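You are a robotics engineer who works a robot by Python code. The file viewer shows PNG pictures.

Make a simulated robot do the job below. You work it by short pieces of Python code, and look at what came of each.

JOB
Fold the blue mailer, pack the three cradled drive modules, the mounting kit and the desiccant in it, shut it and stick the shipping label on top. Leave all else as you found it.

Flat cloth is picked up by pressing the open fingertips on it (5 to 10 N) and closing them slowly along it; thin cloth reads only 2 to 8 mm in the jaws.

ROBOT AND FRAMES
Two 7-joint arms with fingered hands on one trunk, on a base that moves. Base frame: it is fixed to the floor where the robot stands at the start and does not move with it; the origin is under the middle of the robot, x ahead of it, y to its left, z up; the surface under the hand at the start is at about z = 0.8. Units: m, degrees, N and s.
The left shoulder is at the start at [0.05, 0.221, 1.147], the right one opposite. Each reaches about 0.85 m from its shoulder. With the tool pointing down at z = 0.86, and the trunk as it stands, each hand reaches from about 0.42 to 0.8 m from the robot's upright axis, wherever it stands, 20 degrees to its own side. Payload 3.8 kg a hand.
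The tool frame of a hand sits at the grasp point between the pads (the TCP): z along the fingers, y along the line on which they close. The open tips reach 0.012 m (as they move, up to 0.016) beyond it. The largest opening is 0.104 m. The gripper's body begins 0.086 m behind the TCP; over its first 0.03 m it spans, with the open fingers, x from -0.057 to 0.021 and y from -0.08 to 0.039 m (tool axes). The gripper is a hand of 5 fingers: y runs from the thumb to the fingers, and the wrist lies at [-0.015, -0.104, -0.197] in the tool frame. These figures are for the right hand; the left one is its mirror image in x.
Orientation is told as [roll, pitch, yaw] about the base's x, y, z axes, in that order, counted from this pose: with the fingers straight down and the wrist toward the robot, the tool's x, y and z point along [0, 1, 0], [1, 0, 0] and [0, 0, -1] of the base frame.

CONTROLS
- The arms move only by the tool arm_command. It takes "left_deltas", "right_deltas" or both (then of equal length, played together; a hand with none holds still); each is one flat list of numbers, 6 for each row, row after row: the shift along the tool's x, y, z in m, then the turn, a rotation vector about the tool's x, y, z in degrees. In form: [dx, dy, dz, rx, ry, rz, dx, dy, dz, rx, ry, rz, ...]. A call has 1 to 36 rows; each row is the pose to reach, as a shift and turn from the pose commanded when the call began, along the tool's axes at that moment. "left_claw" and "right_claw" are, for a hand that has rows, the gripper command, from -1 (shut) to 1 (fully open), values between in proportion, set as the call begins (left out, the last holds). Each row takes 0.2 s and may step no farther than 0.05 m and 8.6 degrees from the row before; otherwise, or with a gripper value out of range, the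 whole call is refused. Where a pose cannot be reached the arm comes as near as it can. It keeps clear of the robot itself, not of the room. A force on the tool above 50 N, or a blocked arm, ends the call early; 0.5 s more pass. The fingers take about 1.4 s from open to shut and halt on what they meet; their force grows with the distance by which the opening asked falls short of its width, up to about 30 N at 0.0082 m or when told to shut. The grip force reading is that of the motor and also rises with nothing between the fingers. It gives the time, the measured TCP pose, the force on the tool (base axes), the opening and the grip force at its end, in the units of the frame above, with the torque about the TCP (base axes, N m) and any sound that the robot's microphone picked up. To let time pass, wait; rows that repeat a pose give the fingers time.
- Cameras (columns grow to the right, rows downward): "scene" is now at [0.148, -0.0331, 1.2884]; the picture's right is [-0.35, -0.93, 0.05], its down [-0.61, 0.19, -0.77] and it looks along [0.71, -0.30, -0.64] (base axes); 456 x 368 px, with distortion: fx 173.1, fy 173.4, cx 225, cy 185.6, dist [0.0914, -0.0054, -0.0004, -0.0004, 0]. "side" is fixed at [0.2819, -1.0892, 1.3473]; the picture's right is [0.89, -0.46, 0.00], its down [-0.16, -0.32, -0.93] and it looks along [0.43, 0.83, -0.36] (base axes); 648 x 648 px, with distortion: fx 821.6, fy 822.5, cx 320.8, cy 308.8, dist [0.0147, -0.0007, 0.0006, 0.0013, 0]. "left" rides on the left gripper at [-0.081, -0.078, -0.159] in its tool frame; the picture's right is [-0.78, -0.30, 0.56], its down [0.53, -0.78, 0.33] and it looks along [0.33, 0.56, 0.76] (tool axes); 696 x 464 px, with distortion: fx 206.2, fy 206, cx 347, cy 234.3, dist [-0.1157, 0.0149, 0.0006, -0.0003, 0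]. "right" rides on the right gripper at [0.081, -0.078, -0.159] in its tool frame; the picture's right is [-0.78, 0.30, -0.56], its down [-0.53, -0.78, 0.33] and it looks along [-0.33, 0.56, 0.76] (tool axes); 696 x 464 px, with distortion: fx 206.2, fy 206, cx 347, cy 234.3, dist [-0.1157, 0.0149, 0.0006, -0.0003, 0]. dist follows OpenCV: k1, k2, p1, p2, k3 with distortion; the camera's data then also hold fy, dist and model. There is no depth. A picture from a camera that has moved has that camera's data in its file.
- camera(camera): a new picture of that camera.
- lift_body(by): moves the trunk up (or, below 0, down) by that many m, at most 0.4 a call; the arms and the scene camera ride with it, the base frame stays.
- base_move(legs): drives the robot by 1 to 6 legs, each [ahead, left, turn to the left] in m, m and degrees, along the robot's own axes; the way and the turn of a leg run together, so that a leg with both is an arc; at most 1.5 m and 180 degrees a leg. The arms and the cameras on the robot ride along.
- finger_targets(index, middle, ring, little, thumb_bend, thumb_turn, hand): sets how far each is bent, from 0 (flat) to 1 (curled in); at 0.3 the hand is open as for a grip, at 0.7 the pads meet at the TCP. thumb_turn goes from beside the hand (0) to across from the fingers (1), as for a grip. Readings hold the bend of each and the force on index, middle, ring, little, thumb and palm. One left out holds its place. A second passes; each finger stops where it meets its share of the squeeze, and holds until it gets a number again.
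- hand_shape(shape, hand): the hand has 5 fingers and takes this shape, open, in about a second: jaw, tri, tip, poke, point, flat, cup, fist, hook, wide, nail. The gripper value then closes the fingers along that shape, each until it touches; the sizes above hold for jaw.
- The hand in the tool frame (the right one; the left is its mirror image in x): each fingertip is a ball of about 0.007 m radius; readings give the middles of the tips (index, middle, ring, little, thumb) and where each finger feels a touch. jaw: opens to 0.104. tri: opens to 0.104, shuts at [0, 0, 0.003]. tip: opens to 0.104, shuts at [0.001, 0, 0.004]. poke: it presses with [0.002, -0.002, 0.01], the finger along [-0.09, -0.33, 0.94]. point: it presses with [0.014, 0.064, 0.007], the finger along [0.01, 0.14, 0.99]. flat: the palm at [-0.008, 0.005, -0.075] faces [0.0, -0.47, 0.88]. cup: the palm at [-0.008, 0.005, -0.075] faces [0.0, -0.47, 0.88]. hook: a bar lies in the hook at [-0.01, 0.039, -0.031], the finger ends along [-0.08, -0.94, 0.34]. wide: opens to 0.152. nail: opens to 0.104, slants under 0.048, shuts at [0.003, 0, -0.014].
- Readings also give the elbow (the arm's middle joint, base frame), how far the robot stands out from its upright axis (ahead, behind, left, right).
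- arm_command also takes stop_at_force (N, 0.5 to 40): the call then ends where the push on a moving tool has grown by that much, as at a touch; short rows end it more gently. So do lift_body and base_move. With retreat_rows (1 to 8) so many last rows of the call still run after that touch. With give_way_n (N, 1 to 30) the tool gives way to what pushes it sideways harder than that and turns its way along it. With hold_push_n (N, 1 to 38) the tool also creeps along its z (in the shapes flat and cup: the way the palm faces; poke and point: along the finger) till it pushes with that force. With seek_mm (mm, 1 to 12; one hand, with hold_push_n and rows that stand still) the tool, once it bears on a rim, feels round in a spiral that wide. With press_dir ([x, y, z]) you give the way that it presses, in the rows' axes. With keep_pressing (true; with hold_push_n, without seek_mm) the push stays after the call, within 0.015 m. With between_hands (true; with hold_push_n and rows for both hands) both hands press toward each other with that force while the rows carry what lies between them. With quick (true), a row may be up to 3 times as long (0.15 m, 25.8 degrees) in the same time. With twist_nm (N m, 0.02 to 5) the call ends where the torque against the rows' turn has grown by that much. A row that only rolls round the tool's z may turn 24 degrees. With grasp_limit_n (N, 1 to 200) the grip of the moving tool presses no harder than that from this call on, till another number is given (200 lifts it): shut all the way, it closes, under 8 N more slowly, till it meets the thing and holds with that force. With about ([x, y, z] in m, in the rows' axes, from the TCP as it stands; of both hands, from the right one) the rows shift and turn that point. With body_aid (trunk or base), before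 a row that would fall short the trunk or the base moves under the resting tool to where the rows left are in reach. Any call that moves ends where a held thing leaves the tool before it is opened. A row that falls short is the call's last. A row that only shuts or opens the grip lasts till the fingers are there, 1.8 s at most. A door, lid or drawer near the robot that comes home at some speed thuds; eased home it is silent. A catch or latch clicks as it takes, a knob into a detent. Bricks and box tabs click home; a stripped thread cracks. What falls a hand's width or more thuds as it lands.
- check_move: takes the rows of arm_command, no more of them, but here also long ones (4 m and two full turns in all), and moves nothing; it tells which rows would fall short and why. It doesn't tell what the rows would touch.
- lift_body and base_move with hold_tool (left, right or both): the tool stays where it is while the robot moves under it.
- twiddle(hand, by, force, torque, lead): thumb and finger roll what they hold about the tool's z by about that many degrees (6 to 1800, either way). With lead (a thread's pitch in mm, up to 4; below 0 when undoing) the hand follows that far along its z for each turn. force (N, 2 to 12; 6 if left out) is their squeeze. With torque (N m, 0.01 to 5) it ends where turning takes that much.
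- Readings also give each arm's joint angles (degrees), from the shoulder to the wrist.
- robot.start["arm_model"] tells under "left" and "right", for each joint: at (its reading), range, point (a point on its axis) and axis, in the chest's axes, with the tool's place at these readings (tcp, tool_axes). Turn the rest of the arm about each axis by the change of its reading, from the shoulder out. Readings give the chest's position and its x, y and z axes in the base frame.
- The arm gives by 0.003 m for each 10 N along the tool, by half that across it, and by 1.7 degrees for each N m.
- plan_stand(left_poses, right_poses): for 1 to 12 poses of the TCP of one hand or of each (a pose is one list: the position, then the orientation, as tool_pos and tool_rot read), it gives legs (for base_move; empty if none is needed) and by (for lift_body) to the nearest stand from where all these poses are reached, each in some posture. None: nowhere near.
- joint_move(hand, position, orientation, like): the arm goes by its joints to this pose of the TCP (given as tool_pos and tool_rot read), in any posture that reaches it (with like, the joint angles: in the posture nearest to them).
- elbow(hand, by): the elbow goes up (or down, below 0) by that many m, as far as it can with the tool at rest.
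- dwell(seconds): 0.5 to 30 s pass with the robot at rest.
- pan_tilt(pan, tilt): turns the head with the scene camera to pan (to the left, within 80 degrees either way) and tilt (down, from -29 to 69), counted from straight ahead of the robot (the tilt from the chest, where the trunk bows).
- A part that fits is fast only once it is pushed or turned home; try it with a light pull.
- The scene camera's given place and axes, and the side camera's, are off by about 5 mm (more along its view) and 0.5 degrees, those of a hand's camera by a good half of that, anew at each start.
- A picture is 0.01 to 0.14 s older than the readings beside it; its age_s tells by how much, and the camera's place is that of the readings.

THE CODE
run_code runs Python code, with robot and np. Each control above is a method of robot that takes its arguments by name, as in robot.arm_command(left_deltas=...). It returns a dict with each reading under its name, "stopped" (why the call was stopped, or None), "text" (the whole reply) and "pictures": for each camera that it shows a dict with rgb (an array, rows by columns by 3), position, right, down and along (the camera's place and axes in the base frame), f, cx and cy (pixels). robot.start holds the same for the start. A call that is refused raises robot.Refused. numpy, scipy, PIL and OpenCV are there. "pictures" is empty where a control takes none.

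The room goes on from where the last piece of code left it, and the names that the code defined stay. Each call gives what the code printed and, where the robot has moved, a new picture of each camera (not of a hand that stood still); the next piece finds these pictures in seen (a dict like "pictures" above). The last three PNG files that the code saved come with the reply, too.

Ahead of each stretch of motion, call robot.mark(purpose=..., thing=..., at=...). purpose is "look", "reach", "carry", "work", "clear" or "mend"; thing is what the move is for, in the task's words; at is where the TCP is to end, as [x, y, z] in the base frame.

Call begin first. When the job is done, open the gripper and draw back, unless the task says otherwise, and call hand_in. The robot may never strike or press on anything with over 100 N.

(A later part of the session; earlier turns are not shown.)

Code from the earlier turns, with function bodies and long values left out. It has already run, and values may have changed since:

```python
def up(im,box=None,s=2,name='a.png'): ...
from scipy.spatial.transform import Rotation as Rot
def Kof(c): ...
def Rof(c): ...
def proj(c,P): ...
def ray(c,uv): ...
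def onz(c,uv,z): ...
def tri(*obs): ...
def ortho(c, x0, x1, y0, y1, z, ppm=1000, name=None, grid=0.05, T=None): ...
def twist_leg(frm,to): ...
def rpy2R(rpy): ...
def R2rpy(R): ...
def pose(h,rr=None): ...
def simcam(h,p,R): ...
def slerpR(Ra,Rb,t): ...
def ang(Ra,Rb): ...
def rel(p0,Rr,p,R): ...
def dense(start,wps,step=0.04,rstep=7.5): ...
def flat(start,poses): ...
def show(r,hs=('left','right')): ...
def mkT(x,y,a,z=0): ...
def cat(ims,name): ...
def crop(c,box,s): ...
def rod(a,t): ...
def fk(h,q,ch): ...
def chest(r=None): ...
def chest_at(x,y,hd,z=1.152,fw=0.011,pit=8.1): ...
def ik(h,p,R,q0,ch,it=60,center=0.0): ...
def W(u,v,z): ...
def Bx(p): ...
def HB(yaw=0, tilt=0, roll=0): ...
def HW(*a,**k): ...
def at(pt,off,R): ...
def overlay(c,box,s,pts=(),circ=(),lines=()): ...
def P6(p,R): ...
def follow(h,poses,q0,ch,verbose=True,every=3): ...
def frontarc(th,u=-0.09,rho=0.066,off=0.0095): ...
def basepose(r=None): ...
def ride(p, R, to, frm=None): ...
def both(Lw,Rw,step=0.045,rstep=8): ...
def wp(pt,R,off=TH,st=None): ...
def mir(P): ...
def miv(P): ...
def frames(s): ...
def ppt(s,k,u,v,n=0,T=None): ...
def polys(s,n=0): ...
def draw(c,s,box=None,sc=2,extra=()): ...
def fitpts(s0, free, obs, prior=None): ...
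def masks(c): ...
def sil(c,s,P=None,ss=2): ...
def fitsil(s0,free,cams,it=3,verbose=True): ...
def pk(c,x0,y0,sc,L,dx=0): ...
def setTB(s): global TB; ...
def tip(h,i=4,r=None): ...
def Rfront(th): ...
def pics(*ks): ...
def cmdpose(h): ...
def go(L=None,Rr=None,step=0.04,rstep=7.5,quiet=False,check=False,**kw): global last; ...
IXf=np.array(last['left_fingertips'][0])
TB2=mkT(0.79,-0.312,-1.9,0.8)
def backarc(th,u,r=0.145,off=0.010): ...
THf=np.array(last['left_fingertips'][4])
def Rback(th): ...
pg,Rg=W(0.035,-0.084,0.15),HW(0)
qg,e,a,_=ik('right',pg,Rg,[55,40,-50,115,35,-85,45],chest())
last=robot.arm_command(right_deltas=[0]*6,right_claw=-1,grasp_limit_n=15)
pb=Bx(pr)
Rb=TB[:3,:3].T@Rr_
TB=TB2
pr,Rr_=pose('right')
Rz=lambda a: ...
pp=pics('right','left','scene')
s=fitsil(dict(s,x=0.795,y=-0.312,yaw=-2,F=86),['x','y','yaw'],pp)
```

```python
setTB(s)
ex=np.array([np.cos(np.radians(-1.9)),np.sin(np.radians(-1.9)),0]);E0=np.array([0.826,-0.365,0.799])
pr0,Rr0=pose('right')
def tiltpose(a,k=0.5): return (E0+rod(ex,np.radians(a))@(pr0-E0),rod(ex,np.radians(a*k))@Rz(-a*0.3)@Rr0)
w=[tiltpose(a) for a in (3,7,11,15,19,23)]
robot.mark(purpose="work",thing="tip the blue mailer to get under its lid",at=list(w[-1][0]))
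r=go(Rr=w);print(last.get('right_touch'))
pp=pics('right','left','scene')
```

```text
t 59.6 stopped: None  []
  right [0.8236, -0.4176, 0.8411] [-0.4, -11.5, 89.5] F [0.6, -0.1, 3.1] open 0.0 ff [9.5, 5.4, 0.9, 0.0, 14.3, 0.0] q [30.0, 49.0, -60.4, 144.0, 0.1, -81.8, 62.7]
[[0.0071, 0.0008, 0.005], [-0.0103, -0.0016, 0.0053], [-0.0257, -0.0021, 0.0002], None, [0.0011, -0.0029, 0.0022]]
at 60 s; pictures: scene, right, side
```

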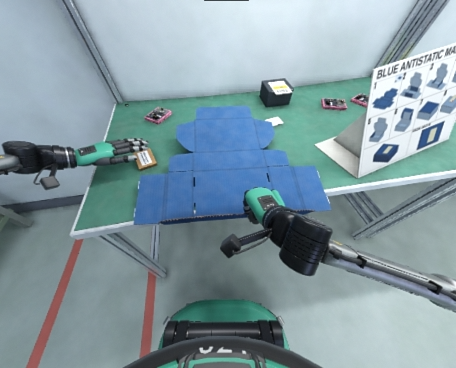

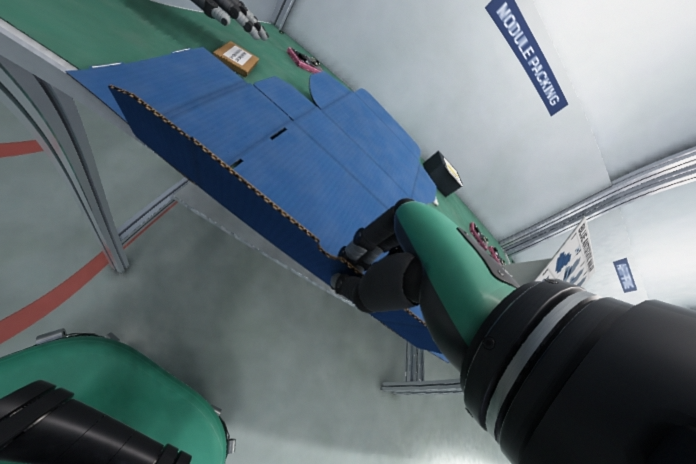

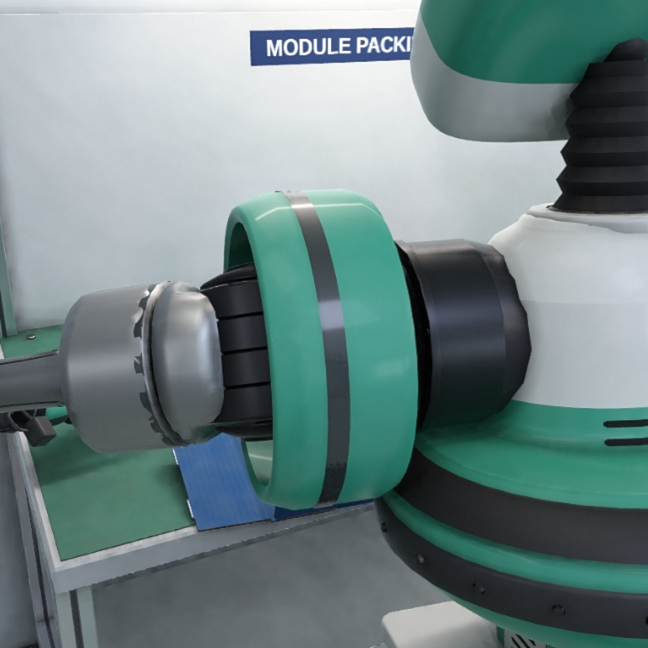

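```python
def tilted(s,a):
    R=rod(ex,np.radians(a))@Rz(s['yaw']);p=E0+rod(ex,np.radians(a))@(np.array([s['x'],s['y'],0.8015])-E0)
    e=Rot.from_matrix(R).as_euler('xyz',degrees=True);return dict(s,x=p[0],y=p[1],z=p[2]-0.8015,rx=e[0],ry=e[1],yaw=e[2])
sflat=dict(s)
st=fitsil(dict(tilted(s,18),F=84,B=-6,lid=-3),['x','y','yaw','z','rx','ry','B','lid'],pp)
cat([draw(pp[1],st,(250,20,560,260),2.5),draw(pp[2],st,(110,90,340,240),3.5)],'b.png');draw(pp[0],st).save('c.png')
for k,u,v in [('wL',-0.187,0.295),('wL',-0.187,0.235),('wL',-0.16,0.19),('lid',-0.11,0.2),('eBL',-0.205,0.145),('iL',-0.289,0.078),('base',-0.127,0.084),('tuck',0,0.397)]: print(k,u,v,Bx(ppt(st,k,u,v)))
print(Bx(tip('left',0)),Bx(tip('left',4)))
```

```text
{'x': 0.8028, 'y': -0.3173, 'yaw': -6.8, 'z': 0.0053, 'rx': 13.4, 'ry': 1.3, 'B': -5.6, 'lid': 1.5} 18.27
wL -0.187 0.295 [-0.1869  0.281   0.0627]
wL -0.187 0.235 [-0.1868  0.2218  0.053 ]
wL -0.16 0.19 [-0.1598  0.1775  0.0451]
lid -0.11 0.2 [-0.1098  0.1876  0.0456]
eBL -0.205 0.145 [-0.2048  0.1328  0.0393]
iL -0.289 0.078 [-0.2887  0.0662  0.0315]
base -0.127 0.084 [-0.1267  0.0728  0.0292]
tuck 0 0.397 [-0.      0.3825  0.0749]
[-0.2764  0.1615  0.0626] [-0.2999  0.114   0.0662]
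at 60 s; pictures: b.png, c.png
```

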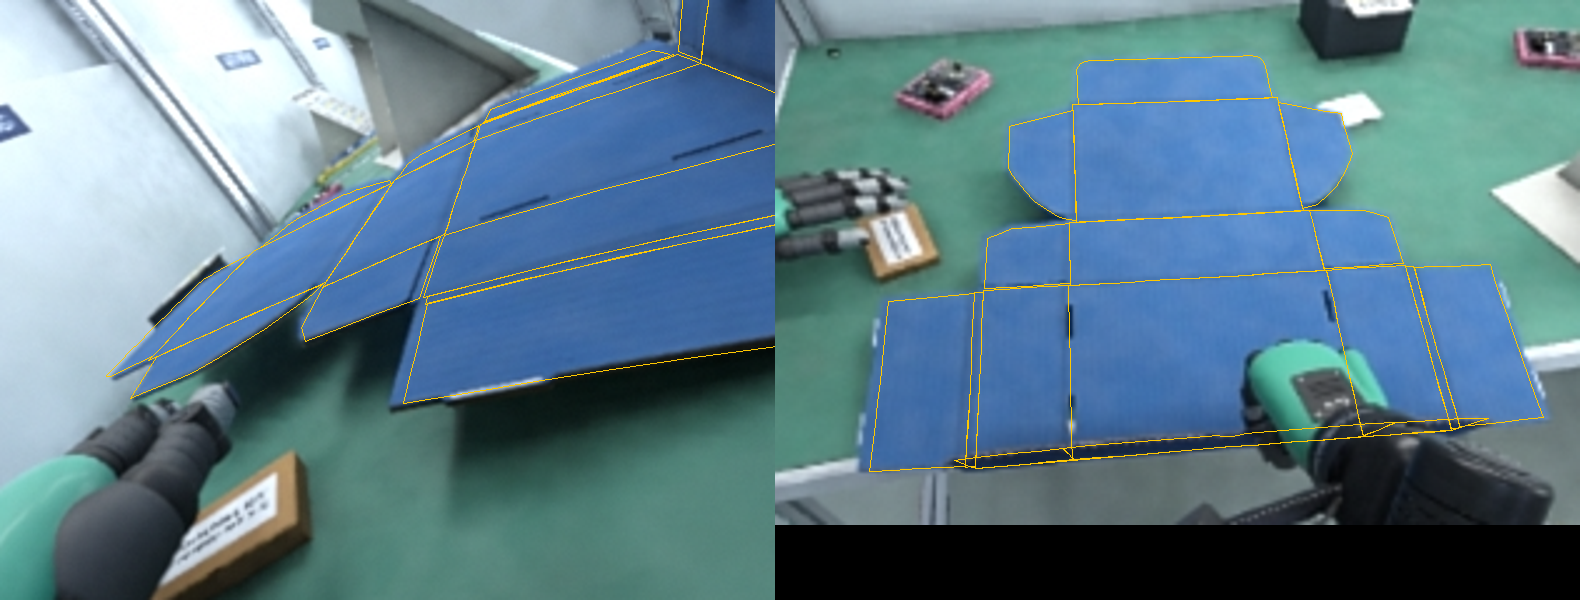

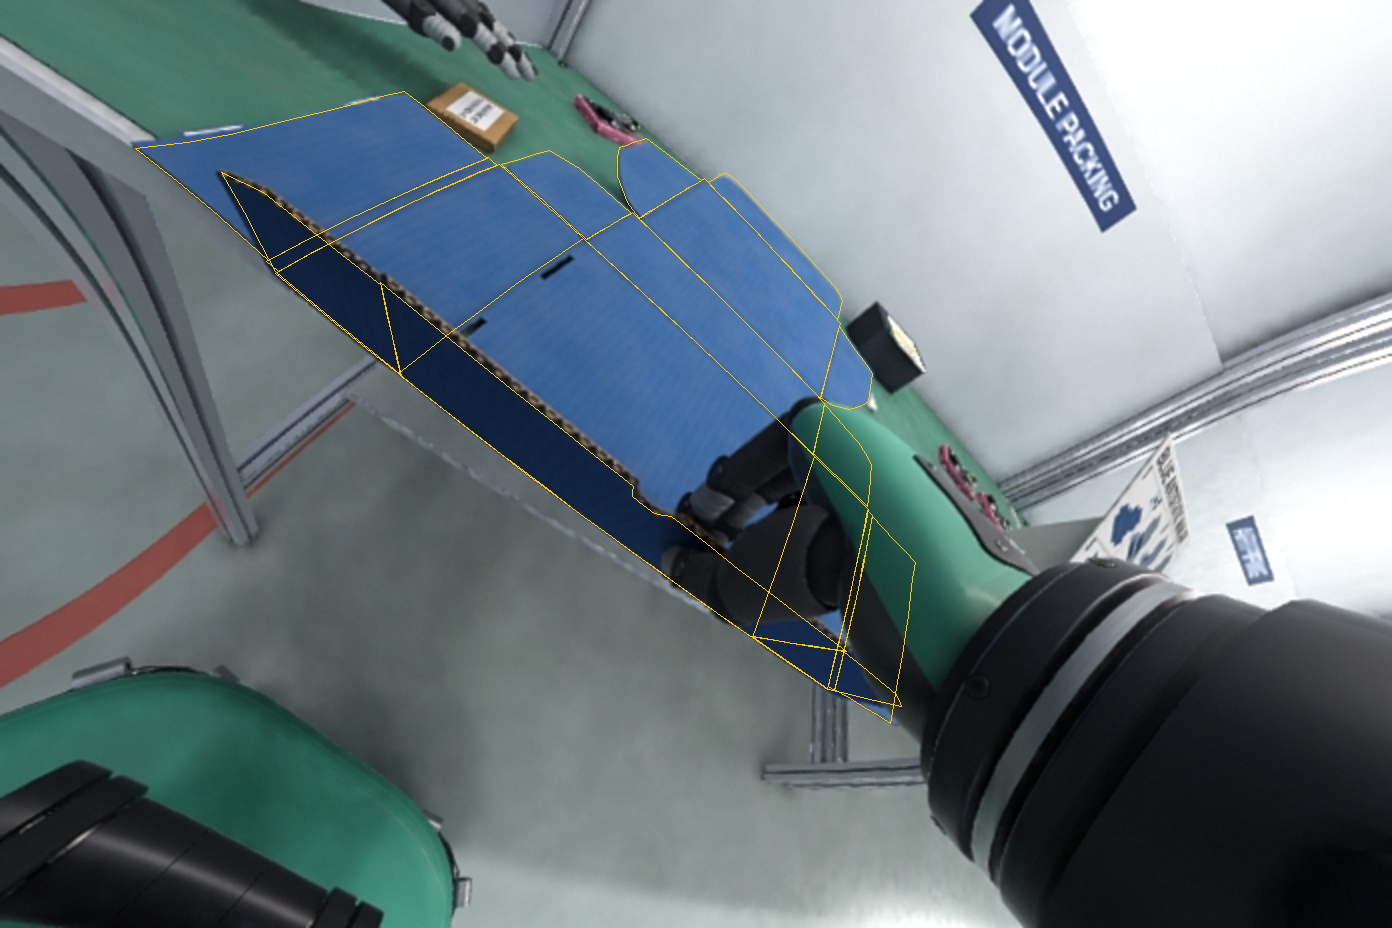

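```python
pr,Rr_=cmdpose('right')
def Rback(th): return HW(-66-th*0.14,24-th*0.04)
w=[wp(W(-0.235,0.185,0.05),Rback(0),IXf,0.02),wp(W(-0.2,0.2,0.042),Rback(0),IXf,0.02),wp(W(-0.08,0.245,0.04),Rback(0),IXf,0.025)]
robot.mark(purpose="reach",thing="lid of the blue mailer",at=list(w[-1][0]))
r=go(L=w,Rr=[(pr+[0,-0.003,-0.006],Rr_,0.003)])
pp=pics('right','left','scene')
st=fitsil(dict(tilted(sflat,20),F=80,B=-6,lid=0),['x','y','yaw','z','rx','ry','B','lid'],pp)
cat([draw(pp[1],st,(200,0,696,330),2),draw(pp[2],st,(110,90,340,240),3)],'b.png')
print(Bx(tip('left',0)),Bx(tip('left',4)))
```

```text
t 62.2 stopped: None  []
  left [0.6764, -0.0668, 0.7812] [-0.2, -23.8, 17.2] F [0.3, 0.6, -0.8] open 0.0002 ff [0.0, 0.0, 0.0, 0.1, 0.1, 0.0] q [76.7, 27.9, -91.8, 36.8, -21.8, 45.9, 86.5]
  right [0.8238, -0.4188, 0.8341] [-0.3, -11.5, 89.4] F [0.9, -0.3, 3.5] open 0.0 ff [11.1, 4.3, 1.0, 0.0, 15.1, 0.0] q [30.1, 49.8, -62.0, 143.7, -1.1, -81.0, 64.0]
{'x': 0.8027, 'y': -0.3147, 'yaw': -6.8, 'z': 0.0097, 'rx': 20.7, 'ry': 1.0, 'B': -3.0, 'lid': -3.0} 26.73
[-0.0813  0.2459  0.042 ] [-0.1088  0.2008  0.0473]
at 62 s; pictures: scene, right, left, side, b.png
```

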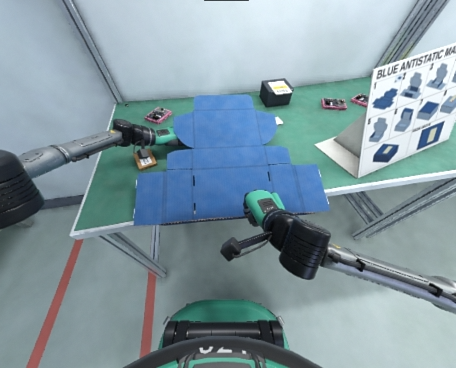

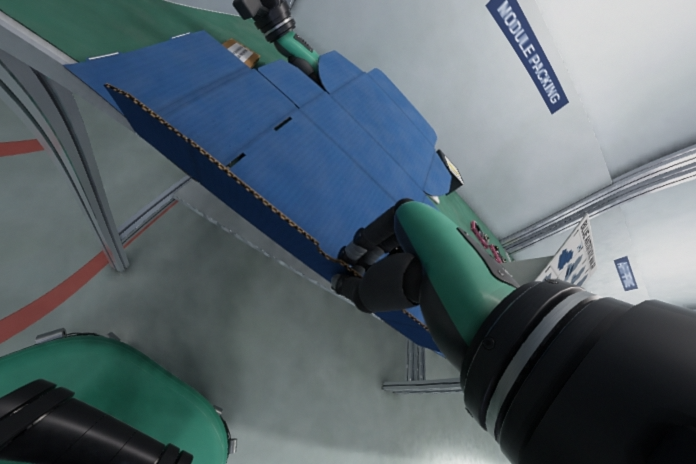

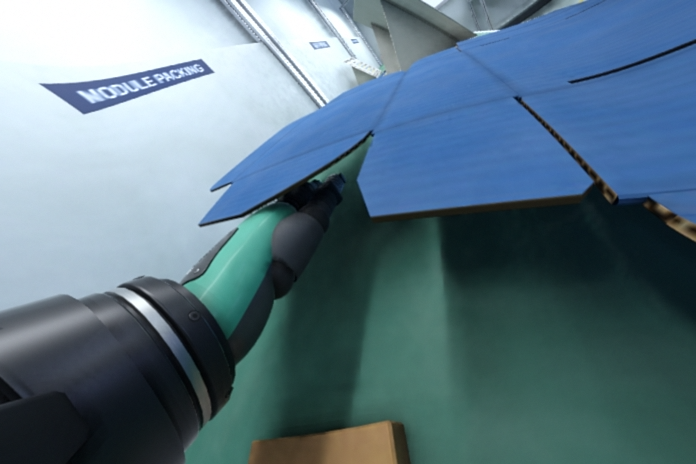

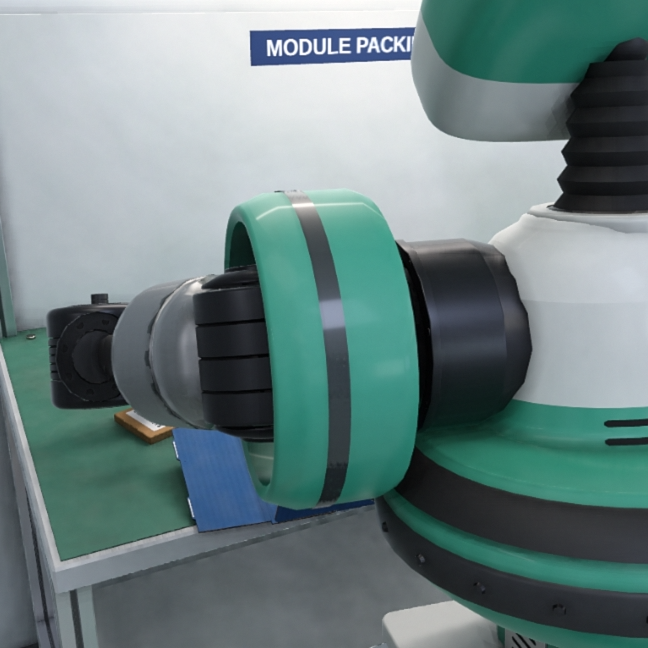

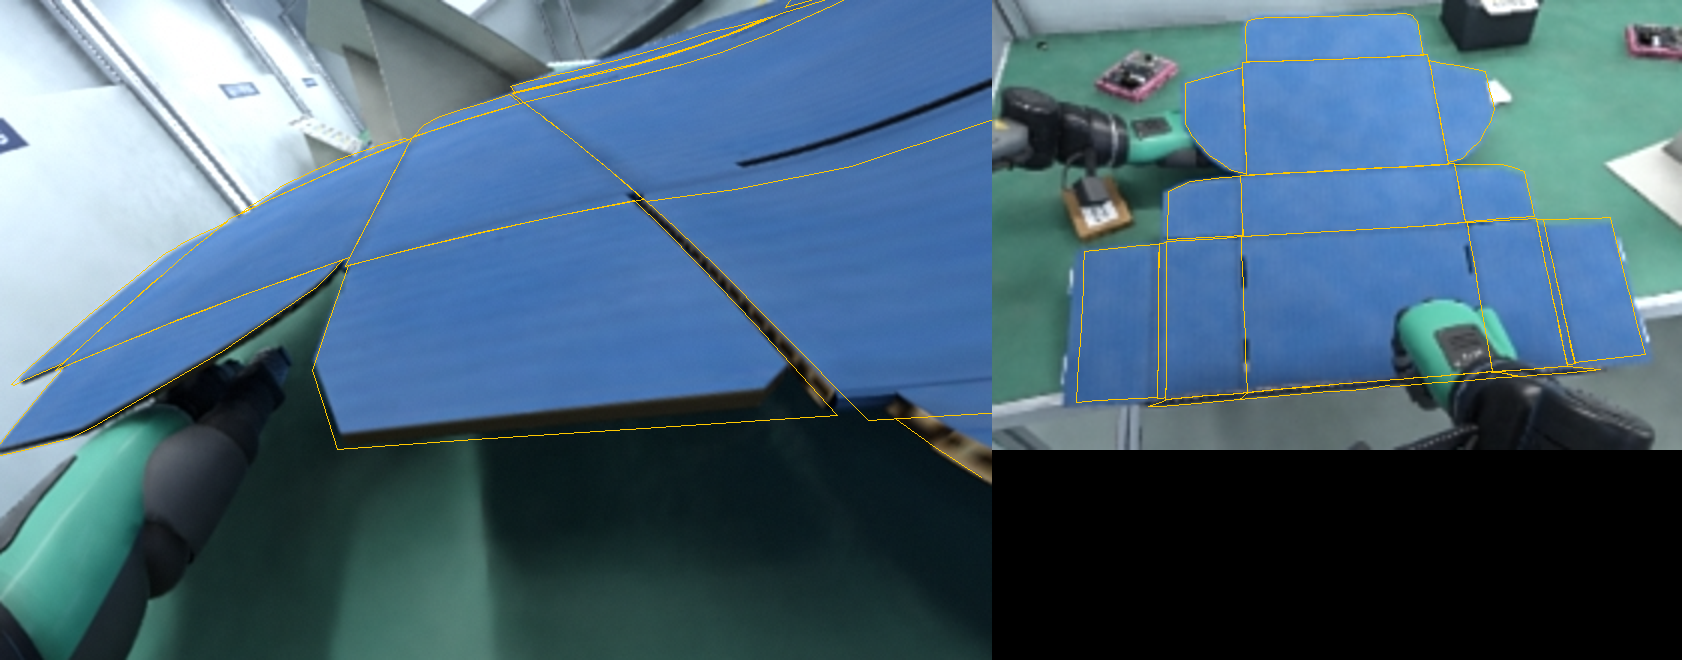

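```python
robot.mark(purpose="work",thing="hold the blue mailer down",at=list(W(-0.01,-0.05,0.014)))
r=go(Rr=[tiltpose(17)+(0.005,),tiltpose(10)+(0.006,)])
pr,Rr_=pose('right');print(Bx(pr))
b=Bx(pr)
r=go(Rr=[(pr,Rr_),(pr,Rr_),(W(b[0]-0.005,b[1]+0.005,b[2]),HW(3,3),0.01),(W(0.005,-0.062,0.045),HW(3,0),0.012),(W(-0.005,-0.05,0.032),HW(3,0),0.01)],right_claw=1,grasp_limit_n=200)
pp=pics('right','left','scene')
st=fitsil(dict(tilted(sflat,10),F=88,B=3,lid=3),['x','y','yaw','z','rx','ry','B','lid'],pp)
cat([draw(pp[0],st,(0,0,500,400),2),draw(pp[2],st,(110,90,340,240),3)],'b.png')
```

```text
t 63.5 stopped: None  []
  right [0.8277, -0.4086, 0.8464] [-0.2, -4.7, 93.2] F [0.4, -1.0, -0.5] open 0.0 ff [11.5, 2.4, 0.6, 0.0, 14.7, 0.0] q [36.0, 48.2, -57.0, 141.2, 15.7, -83.3, 56.7]
[ 0.0362 -0.0959  0.0464]
t 70.8 stopped: None  []
  right [0.7918, -0.3593, 0.8343] [0.3, -0.2, 86.1] F [1.5, -0.7, 2.9] open 0.1031 ff [0.0, 0.1, 0.0, 0.0, 2.9, 0.1] q [41.7, 31.5, -58.9, 126.3, 15.1, -92.1, 58.1]
{'x': 0.8017, 'y': -0.3099, 'yaw': -7.0, 'z': 0.0174, 'rx': 11.9, 'ry': 1.1, 'B': 3.0, 'lid': 0.8} 35.63
at 71 s; pictures: scene, right, side, b.png
```

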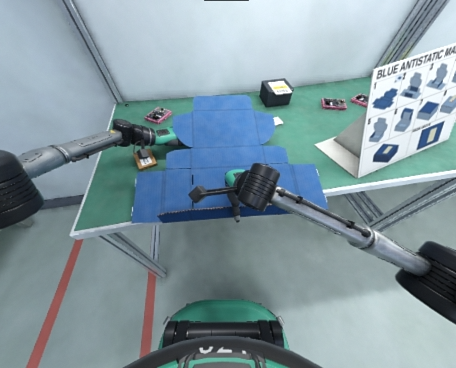

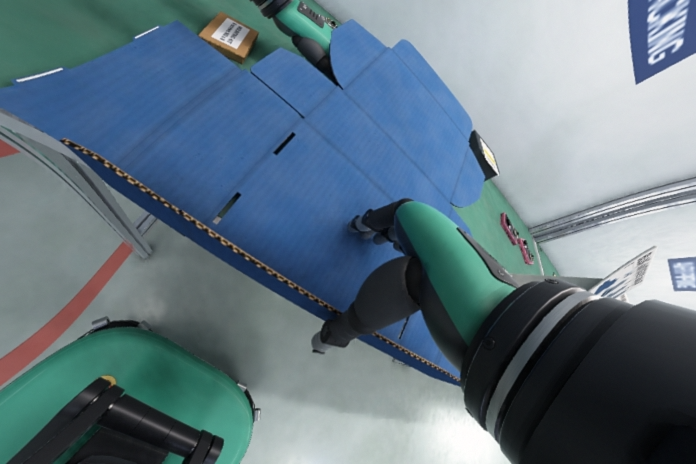

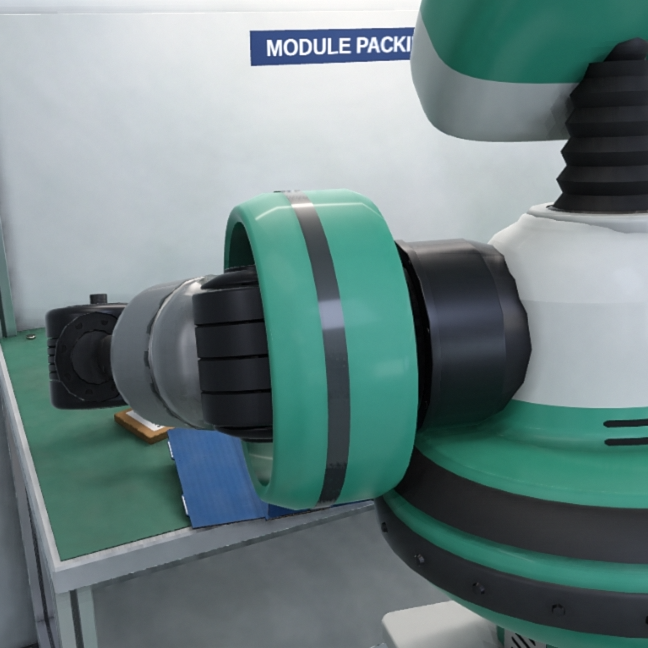

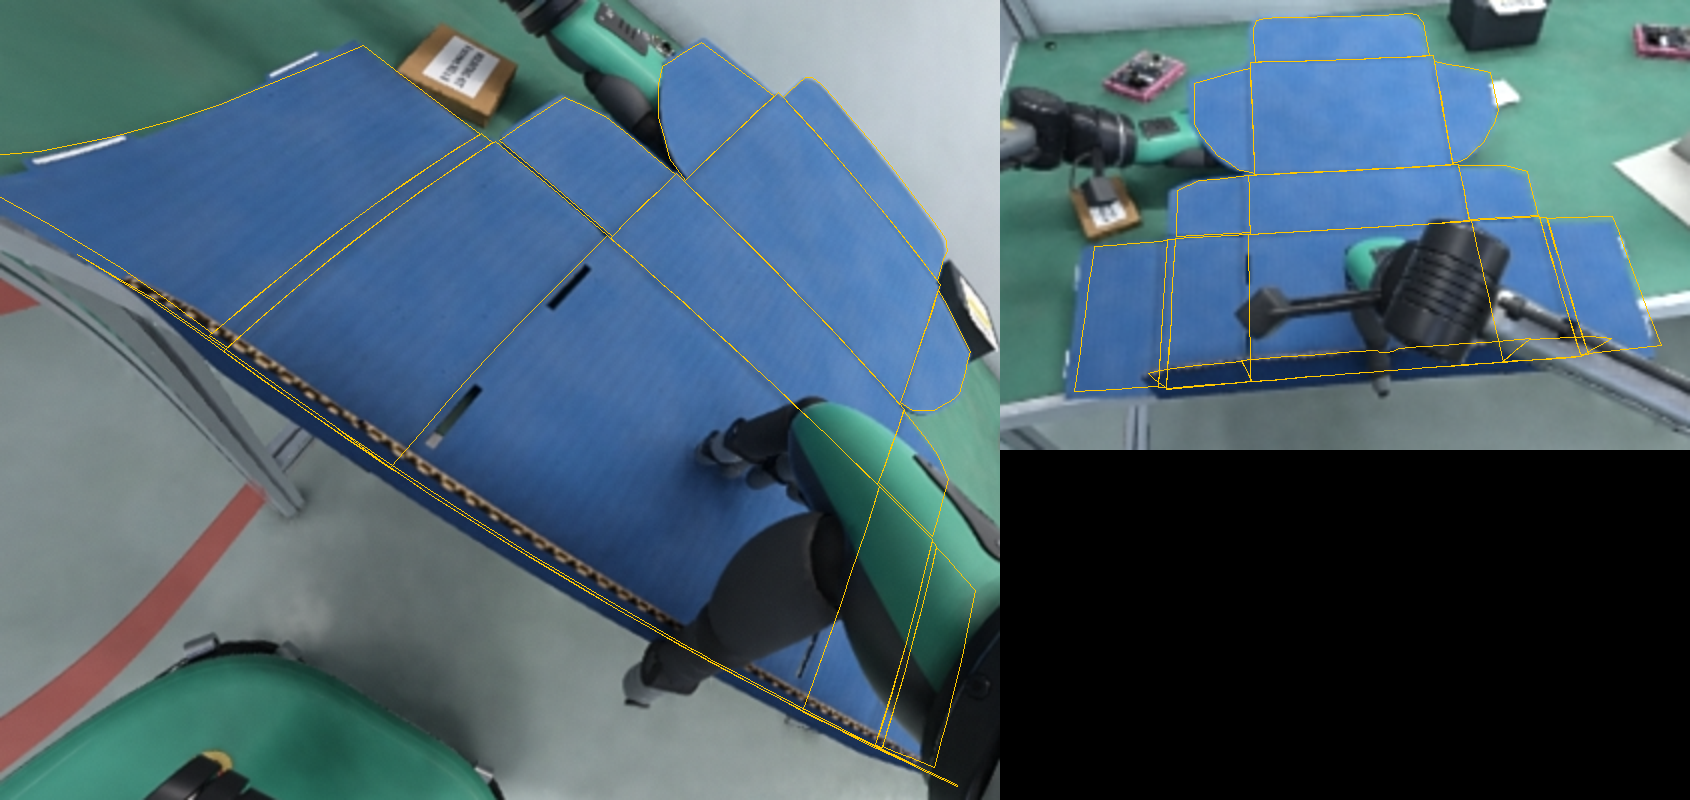

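```python
print(last.get('right_touch'))
MID=np.array([-0.011,0.059,0.004])
r=go(Rr=[wp(W(0.006,0.004,0.026),HW(3,7),MID,0.008),wp(W(0.006,0.006,0.014),HW(3,9),MID,0.006)]);print(last.get('right_touch'))
last=robot.arm_command(right_deltas=[0]*6*5,hold_push_n=18,keep_pressing=True,press_dir=[float(x) for x in pose('right')[1].T@np.array([0,0,-1.])]);show(last);print(last.get('right_touch'),last.get('left_touch'))
pp=pics('right','left','scene')
s=fitsil(dict(sflat,F=88,B=20,lid=5),['x','y','yaw','B','lid','wL'],pp)
cat([draw(pp[0],s,(0,0,500,400),2),draw(pp[2],s,(110,70,340,240),3)],'b.png');draw(pp[1],s).save('c.png')
```

```text
[None, None, None, None, [0.005, -0.044, -0.0273]]
t 72.3 stopped: None  []
  right [0.7943, -0.3607, 0.8155] [-0.1, -9.7, 86.2] F [0.7, -3.3, 12.6] open 0.0931 ff [0.0, 6.2, 0.0, 0.1, 6.0, 0.0] q [37.5, 36.2, -64.3, 128.9, 1.1, -83.6, 63.3]
[None, [-0.0081, 0.0622, 0.0108], None, None, [0.0134, -0.0346, -0.0609]]
t 73.8 stopped: None  []
  left [0.6762, -0.0671, 0.7809] [-0.1, -23.9, 17.2] F [0.5, -0.2, -2.5] open 0.0002 ff [0.1, 0.1, 0.1, 0.0, 0.0, 2.3] q [76.6, 28.0, -91.7, 37.0, -21.7, 45.8, 86.4]
  right [0.7948, -0.361, 0.8096] [-0.2, -10.2, 86.2] F [0.7, -2.8, 9.1] open 0.094 ff [0.1, 9.1, 0.0, 0.1, 0.4, 0.1] q [36.9, 36.3, -64.9, 128.5, -0.4, -82.6, 63.8]
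[None, [-0.0077, 0.0635, 0.0116], None, None, [0.0131, -0.0222, -0.0702]] None
{'x': 0.801, 'y': -0.309, 'yaw': -7.4, 'B': 23.8, 'lid': 2.8, 'wL': 18.8} 52.21
at 74 s; pictures: scene, right, side, b.png, c.png
```

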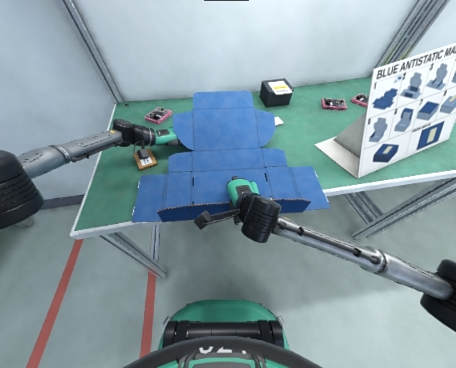

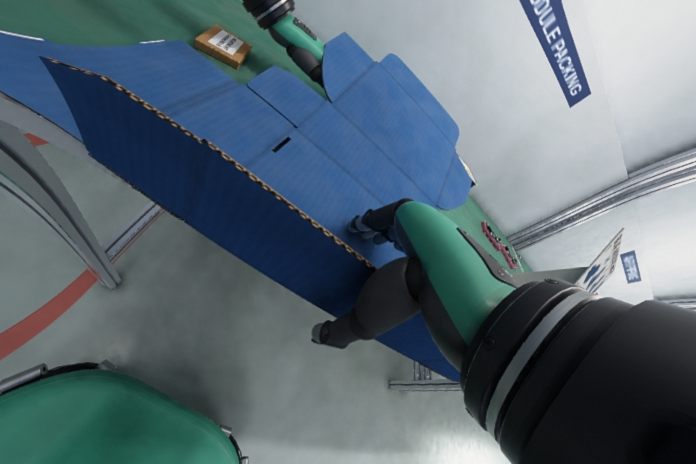

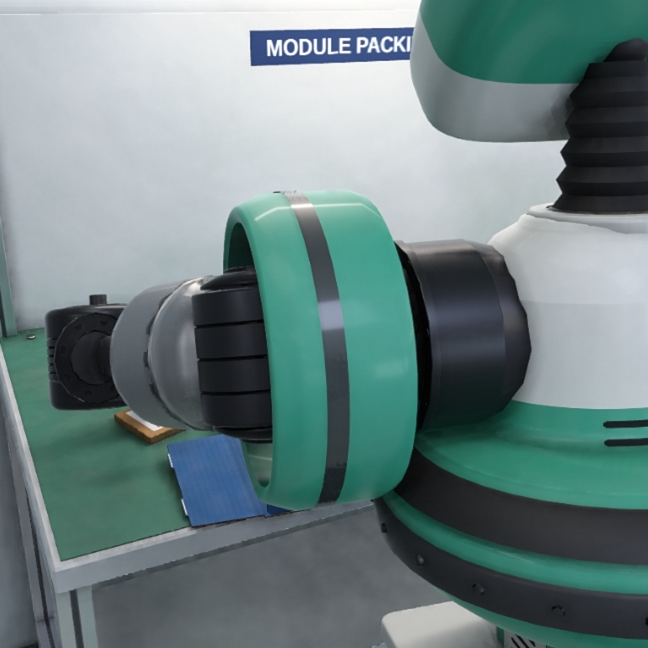

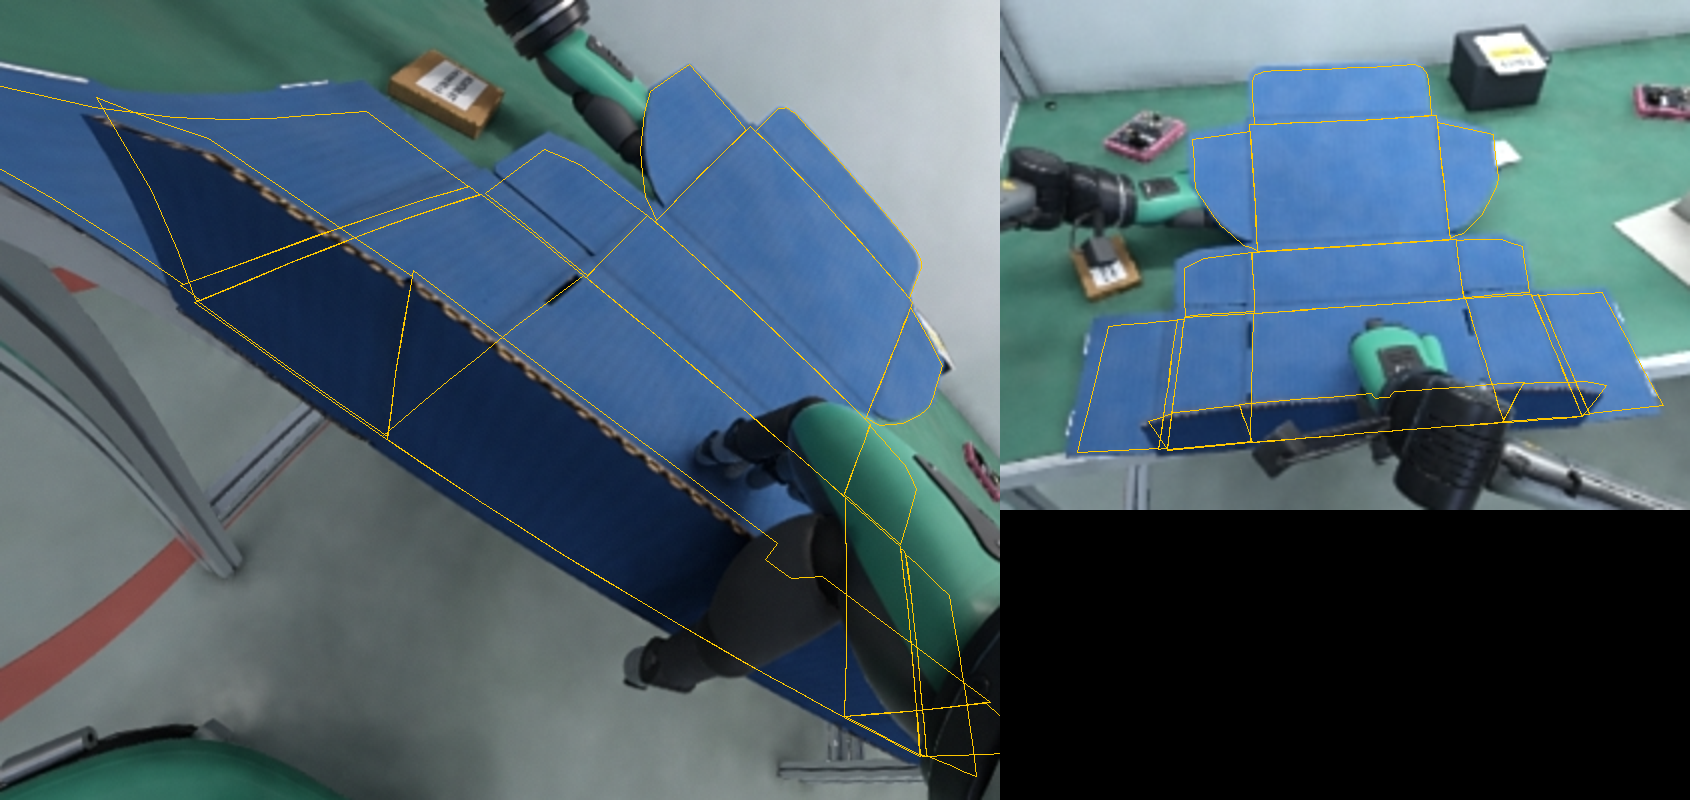

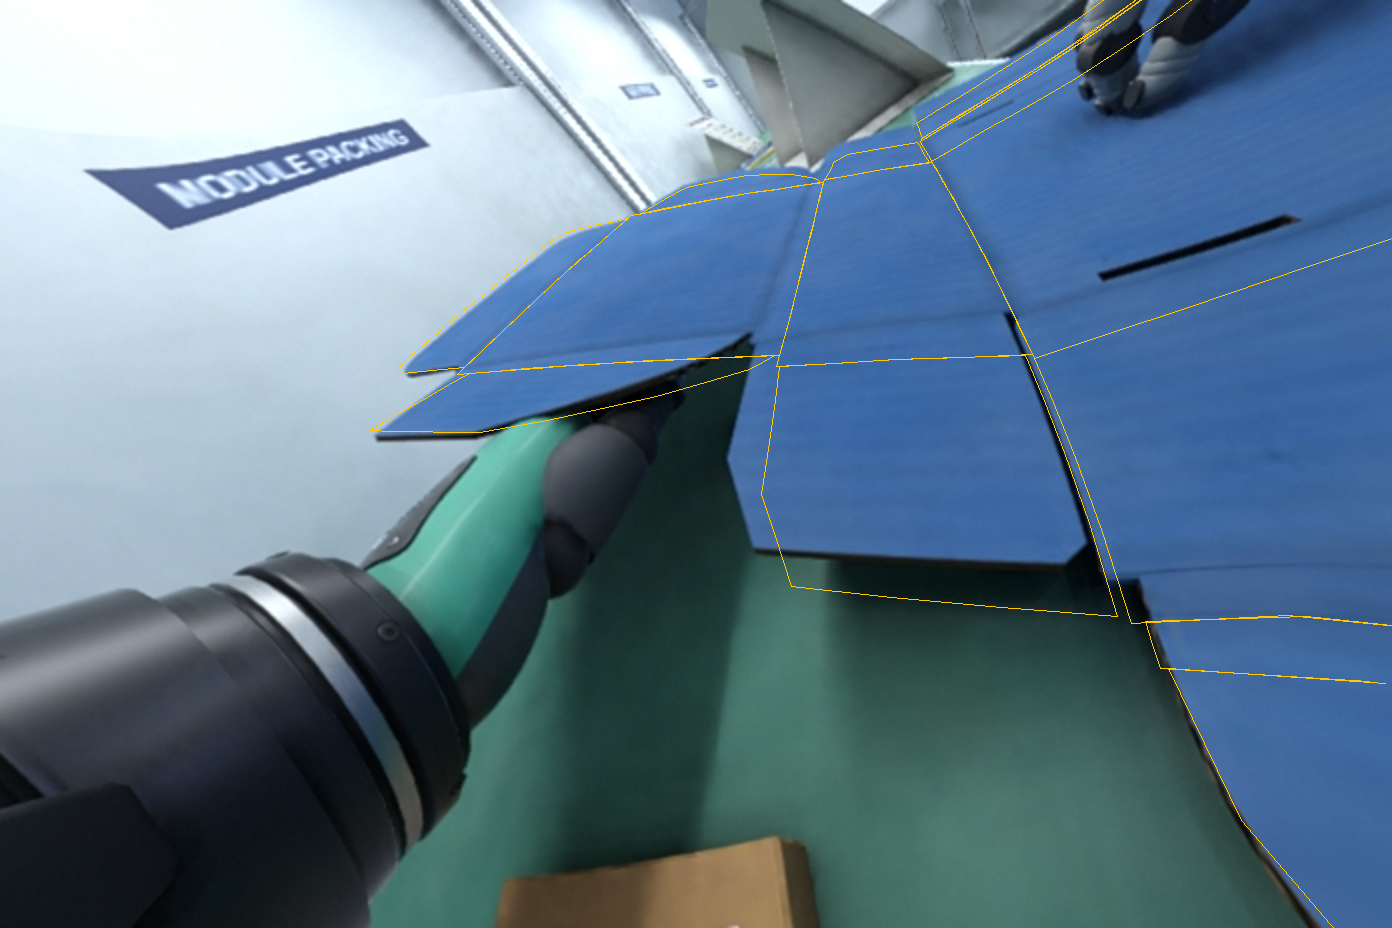

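```python
setTB(s)
w=[wp(backarc(t,-0.11,rr),Rback(t),THf,0.02) for t,rr in ((32,0.13),(42,0.135),(54,0.138),(66,0.14),(78,0.14))]
robot.mark(purpose="work",thing="back wall of the blue mailer",at=list(w[-1][0]))
r=go(L=w);show(r,['right']);print(last.get('right_touch'),last.get('left_touch'))
pp=pics('right','left','scene')
s=fitsil(dict(s,B=70,lid=12,wL=8),['x','y','yaw','B','lid','wL','tuck'],pp)
cat([draw(pp[0],s,(0,0,600,400),1.6),draw(pp[2],s,(110,50,340,240),3)],'b.png');draw(pp[1],s).save('c.png')
```

```text
t 76.5 stopped: None  []
  left [0.671, -0.1265, 0.8752] [0.3, -21.0, 5.4] F [-0.2, 2.3, -1.2] open 0.0002 ff [0.0, 0.1, 0.0, 0.1, 1.6, 0.0] q [89.6, 43.7, -97.9, 66.1, -30.0, 47.5, 98.7]
t 76.5 stopped: None  []
  right [0.7949, -0.3581, 0.8002] [-0.4, -11.6, 86.0] F [0.1, -1.5, 16.1] open 0.096 ff [0.1, 17.0, 0.0, 0.0, 0.6, 0.1] q [35.8, 36.4, -65.8, 127.2, -3.5, -80.6, 64.9]
[None, [-0.0096, 0.0637, 0.0114], None, None, [0.0104, -0.0188, -0.0761]] [None, None, None, None, [-0.0479, 0.0562, -0.0518]]
{'x': 0.7988, 'y': -0.3094, 'yaw': -8.6, 'B': 70.0, 'lid': 11.6, 'wL': 3.9, 'tuck': -1.5} 21.45
at 77 s; pictures: scene, right, left, side, b.png, c.png
```

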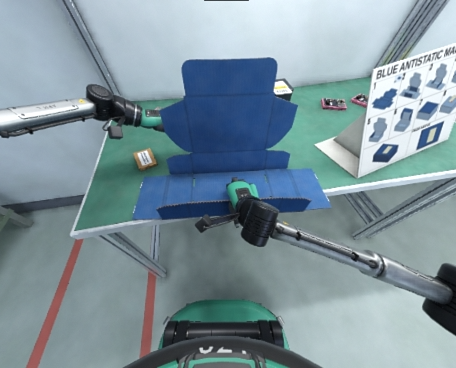

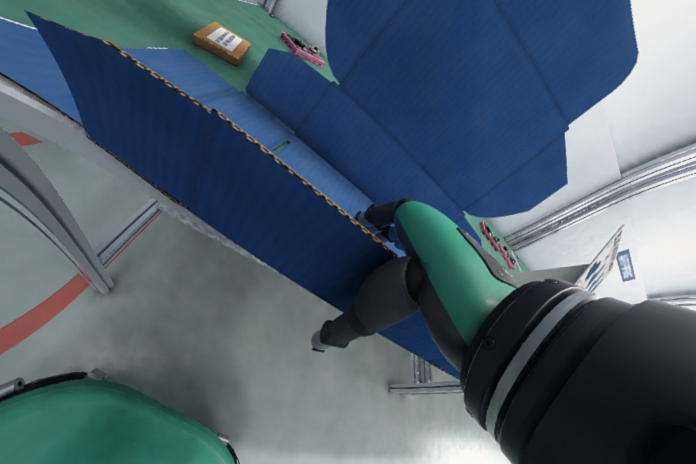

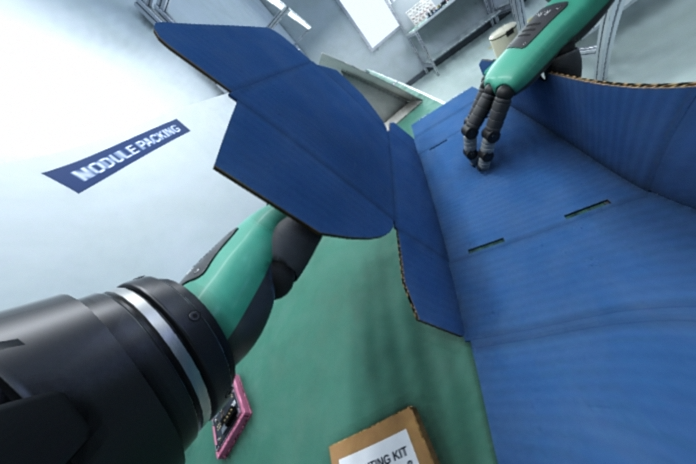

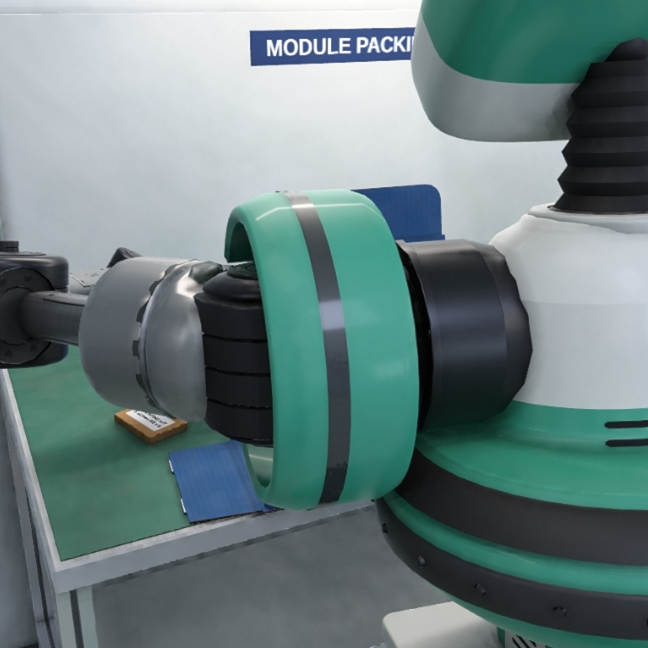

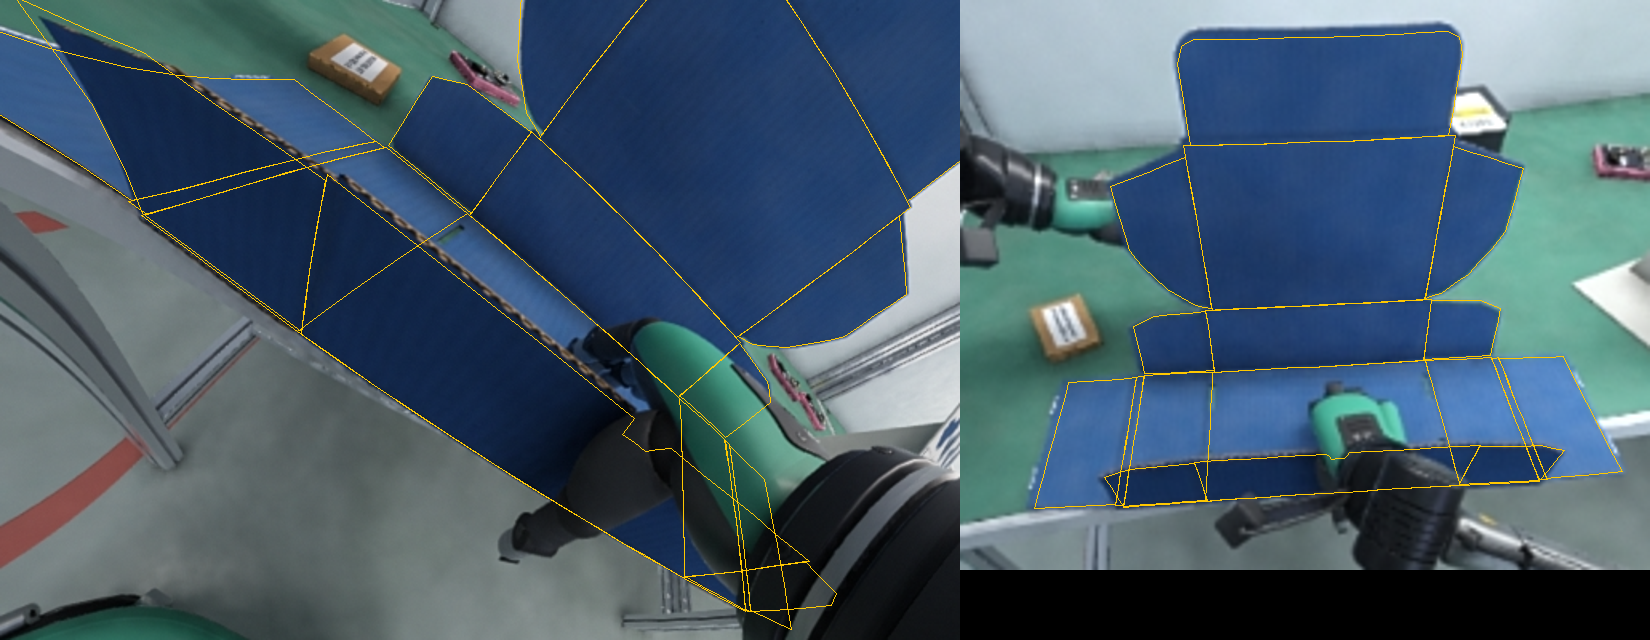

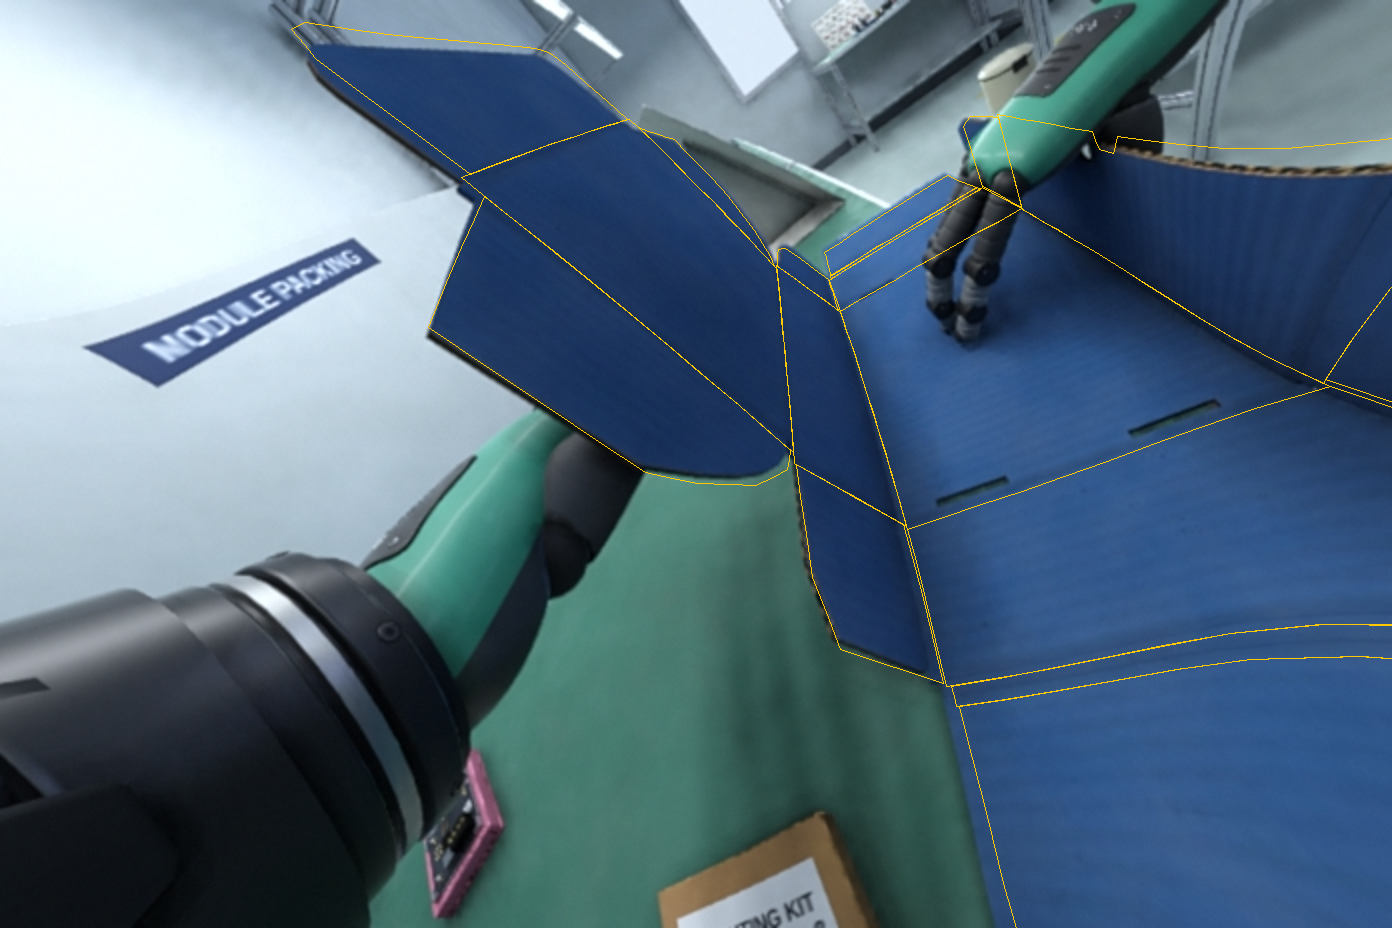

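```python
setTB(s)
def Rback2(th): return HW(-77-(th-78)*0.08,21-(th-78)*0.1)
tb=Bx(tip('left'));print(tb)
w=[wp(backarc(t,-0.108,rr),Rback2(t),THf,0.02) for t,rr in ((90,0.135),(102,0.13),(114,0.125),(125,0.121),(134,0.118))]
robot.mark(purpose="work",thing="back wall of the blue mailer",at=list(w[-1][0]))
r=go(L=w);show(r,['right']);print(last.get('right_touch'),last.get('left_touch'))
pp=pics('right','left','scene')
s=fitsil(dict(s,B=128,lid=9,wL=3,F=93),['x','y','yaw','B','lid','wL','tuck'],pp)
cat([draw(pp[0],s,(0,0,600,400),1.6),draw(pp[2],s,(110,80,340,270),3)],'b.png');draw(pp[1],s).save('c.png')
```

```text
[-0.1091  0.1313  0.1405]
t 78.9 stopped: None  []
  left [0.6562, -0.238, 0.8354] [-0.1, -15.6, 0.2] F [1.4, 2.2, 1.3] open 0.0002 ff [0.0, 0.0, 0.1, 0.0, 2.3, 0.1] q [93.2, 56.7, -107.7, 93.3, -38.0, 37.6, 103.7]
t 78.9 stopped: None  []
  right [0.7956, -0.3573, 0.8012] [-0.6, -11.9, 86.0] F [0.7, 2.0, 18.3] open 0.0944 ff [0.0, 18.1, 0.0, 0.0, 0.2, 0.1] q [35.9, 36.5, -65.8, 127.2, -3.7, -80.5, 64.9]
[None, [-0.0091, 0.0622, 0.0122], None, None, None] [None, None, None, None, [-0.0479, 0.0588, -0.04]]
{'x': 0.801, 'y': -0.3101, 'yaw': -9.2, 'B': 128.0, 'lid': 7.5, 'wL': 8.2, 'tuck': -2.6} 17.3
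at 79 s; pictures: scene, left, side, b.png, c.png
```

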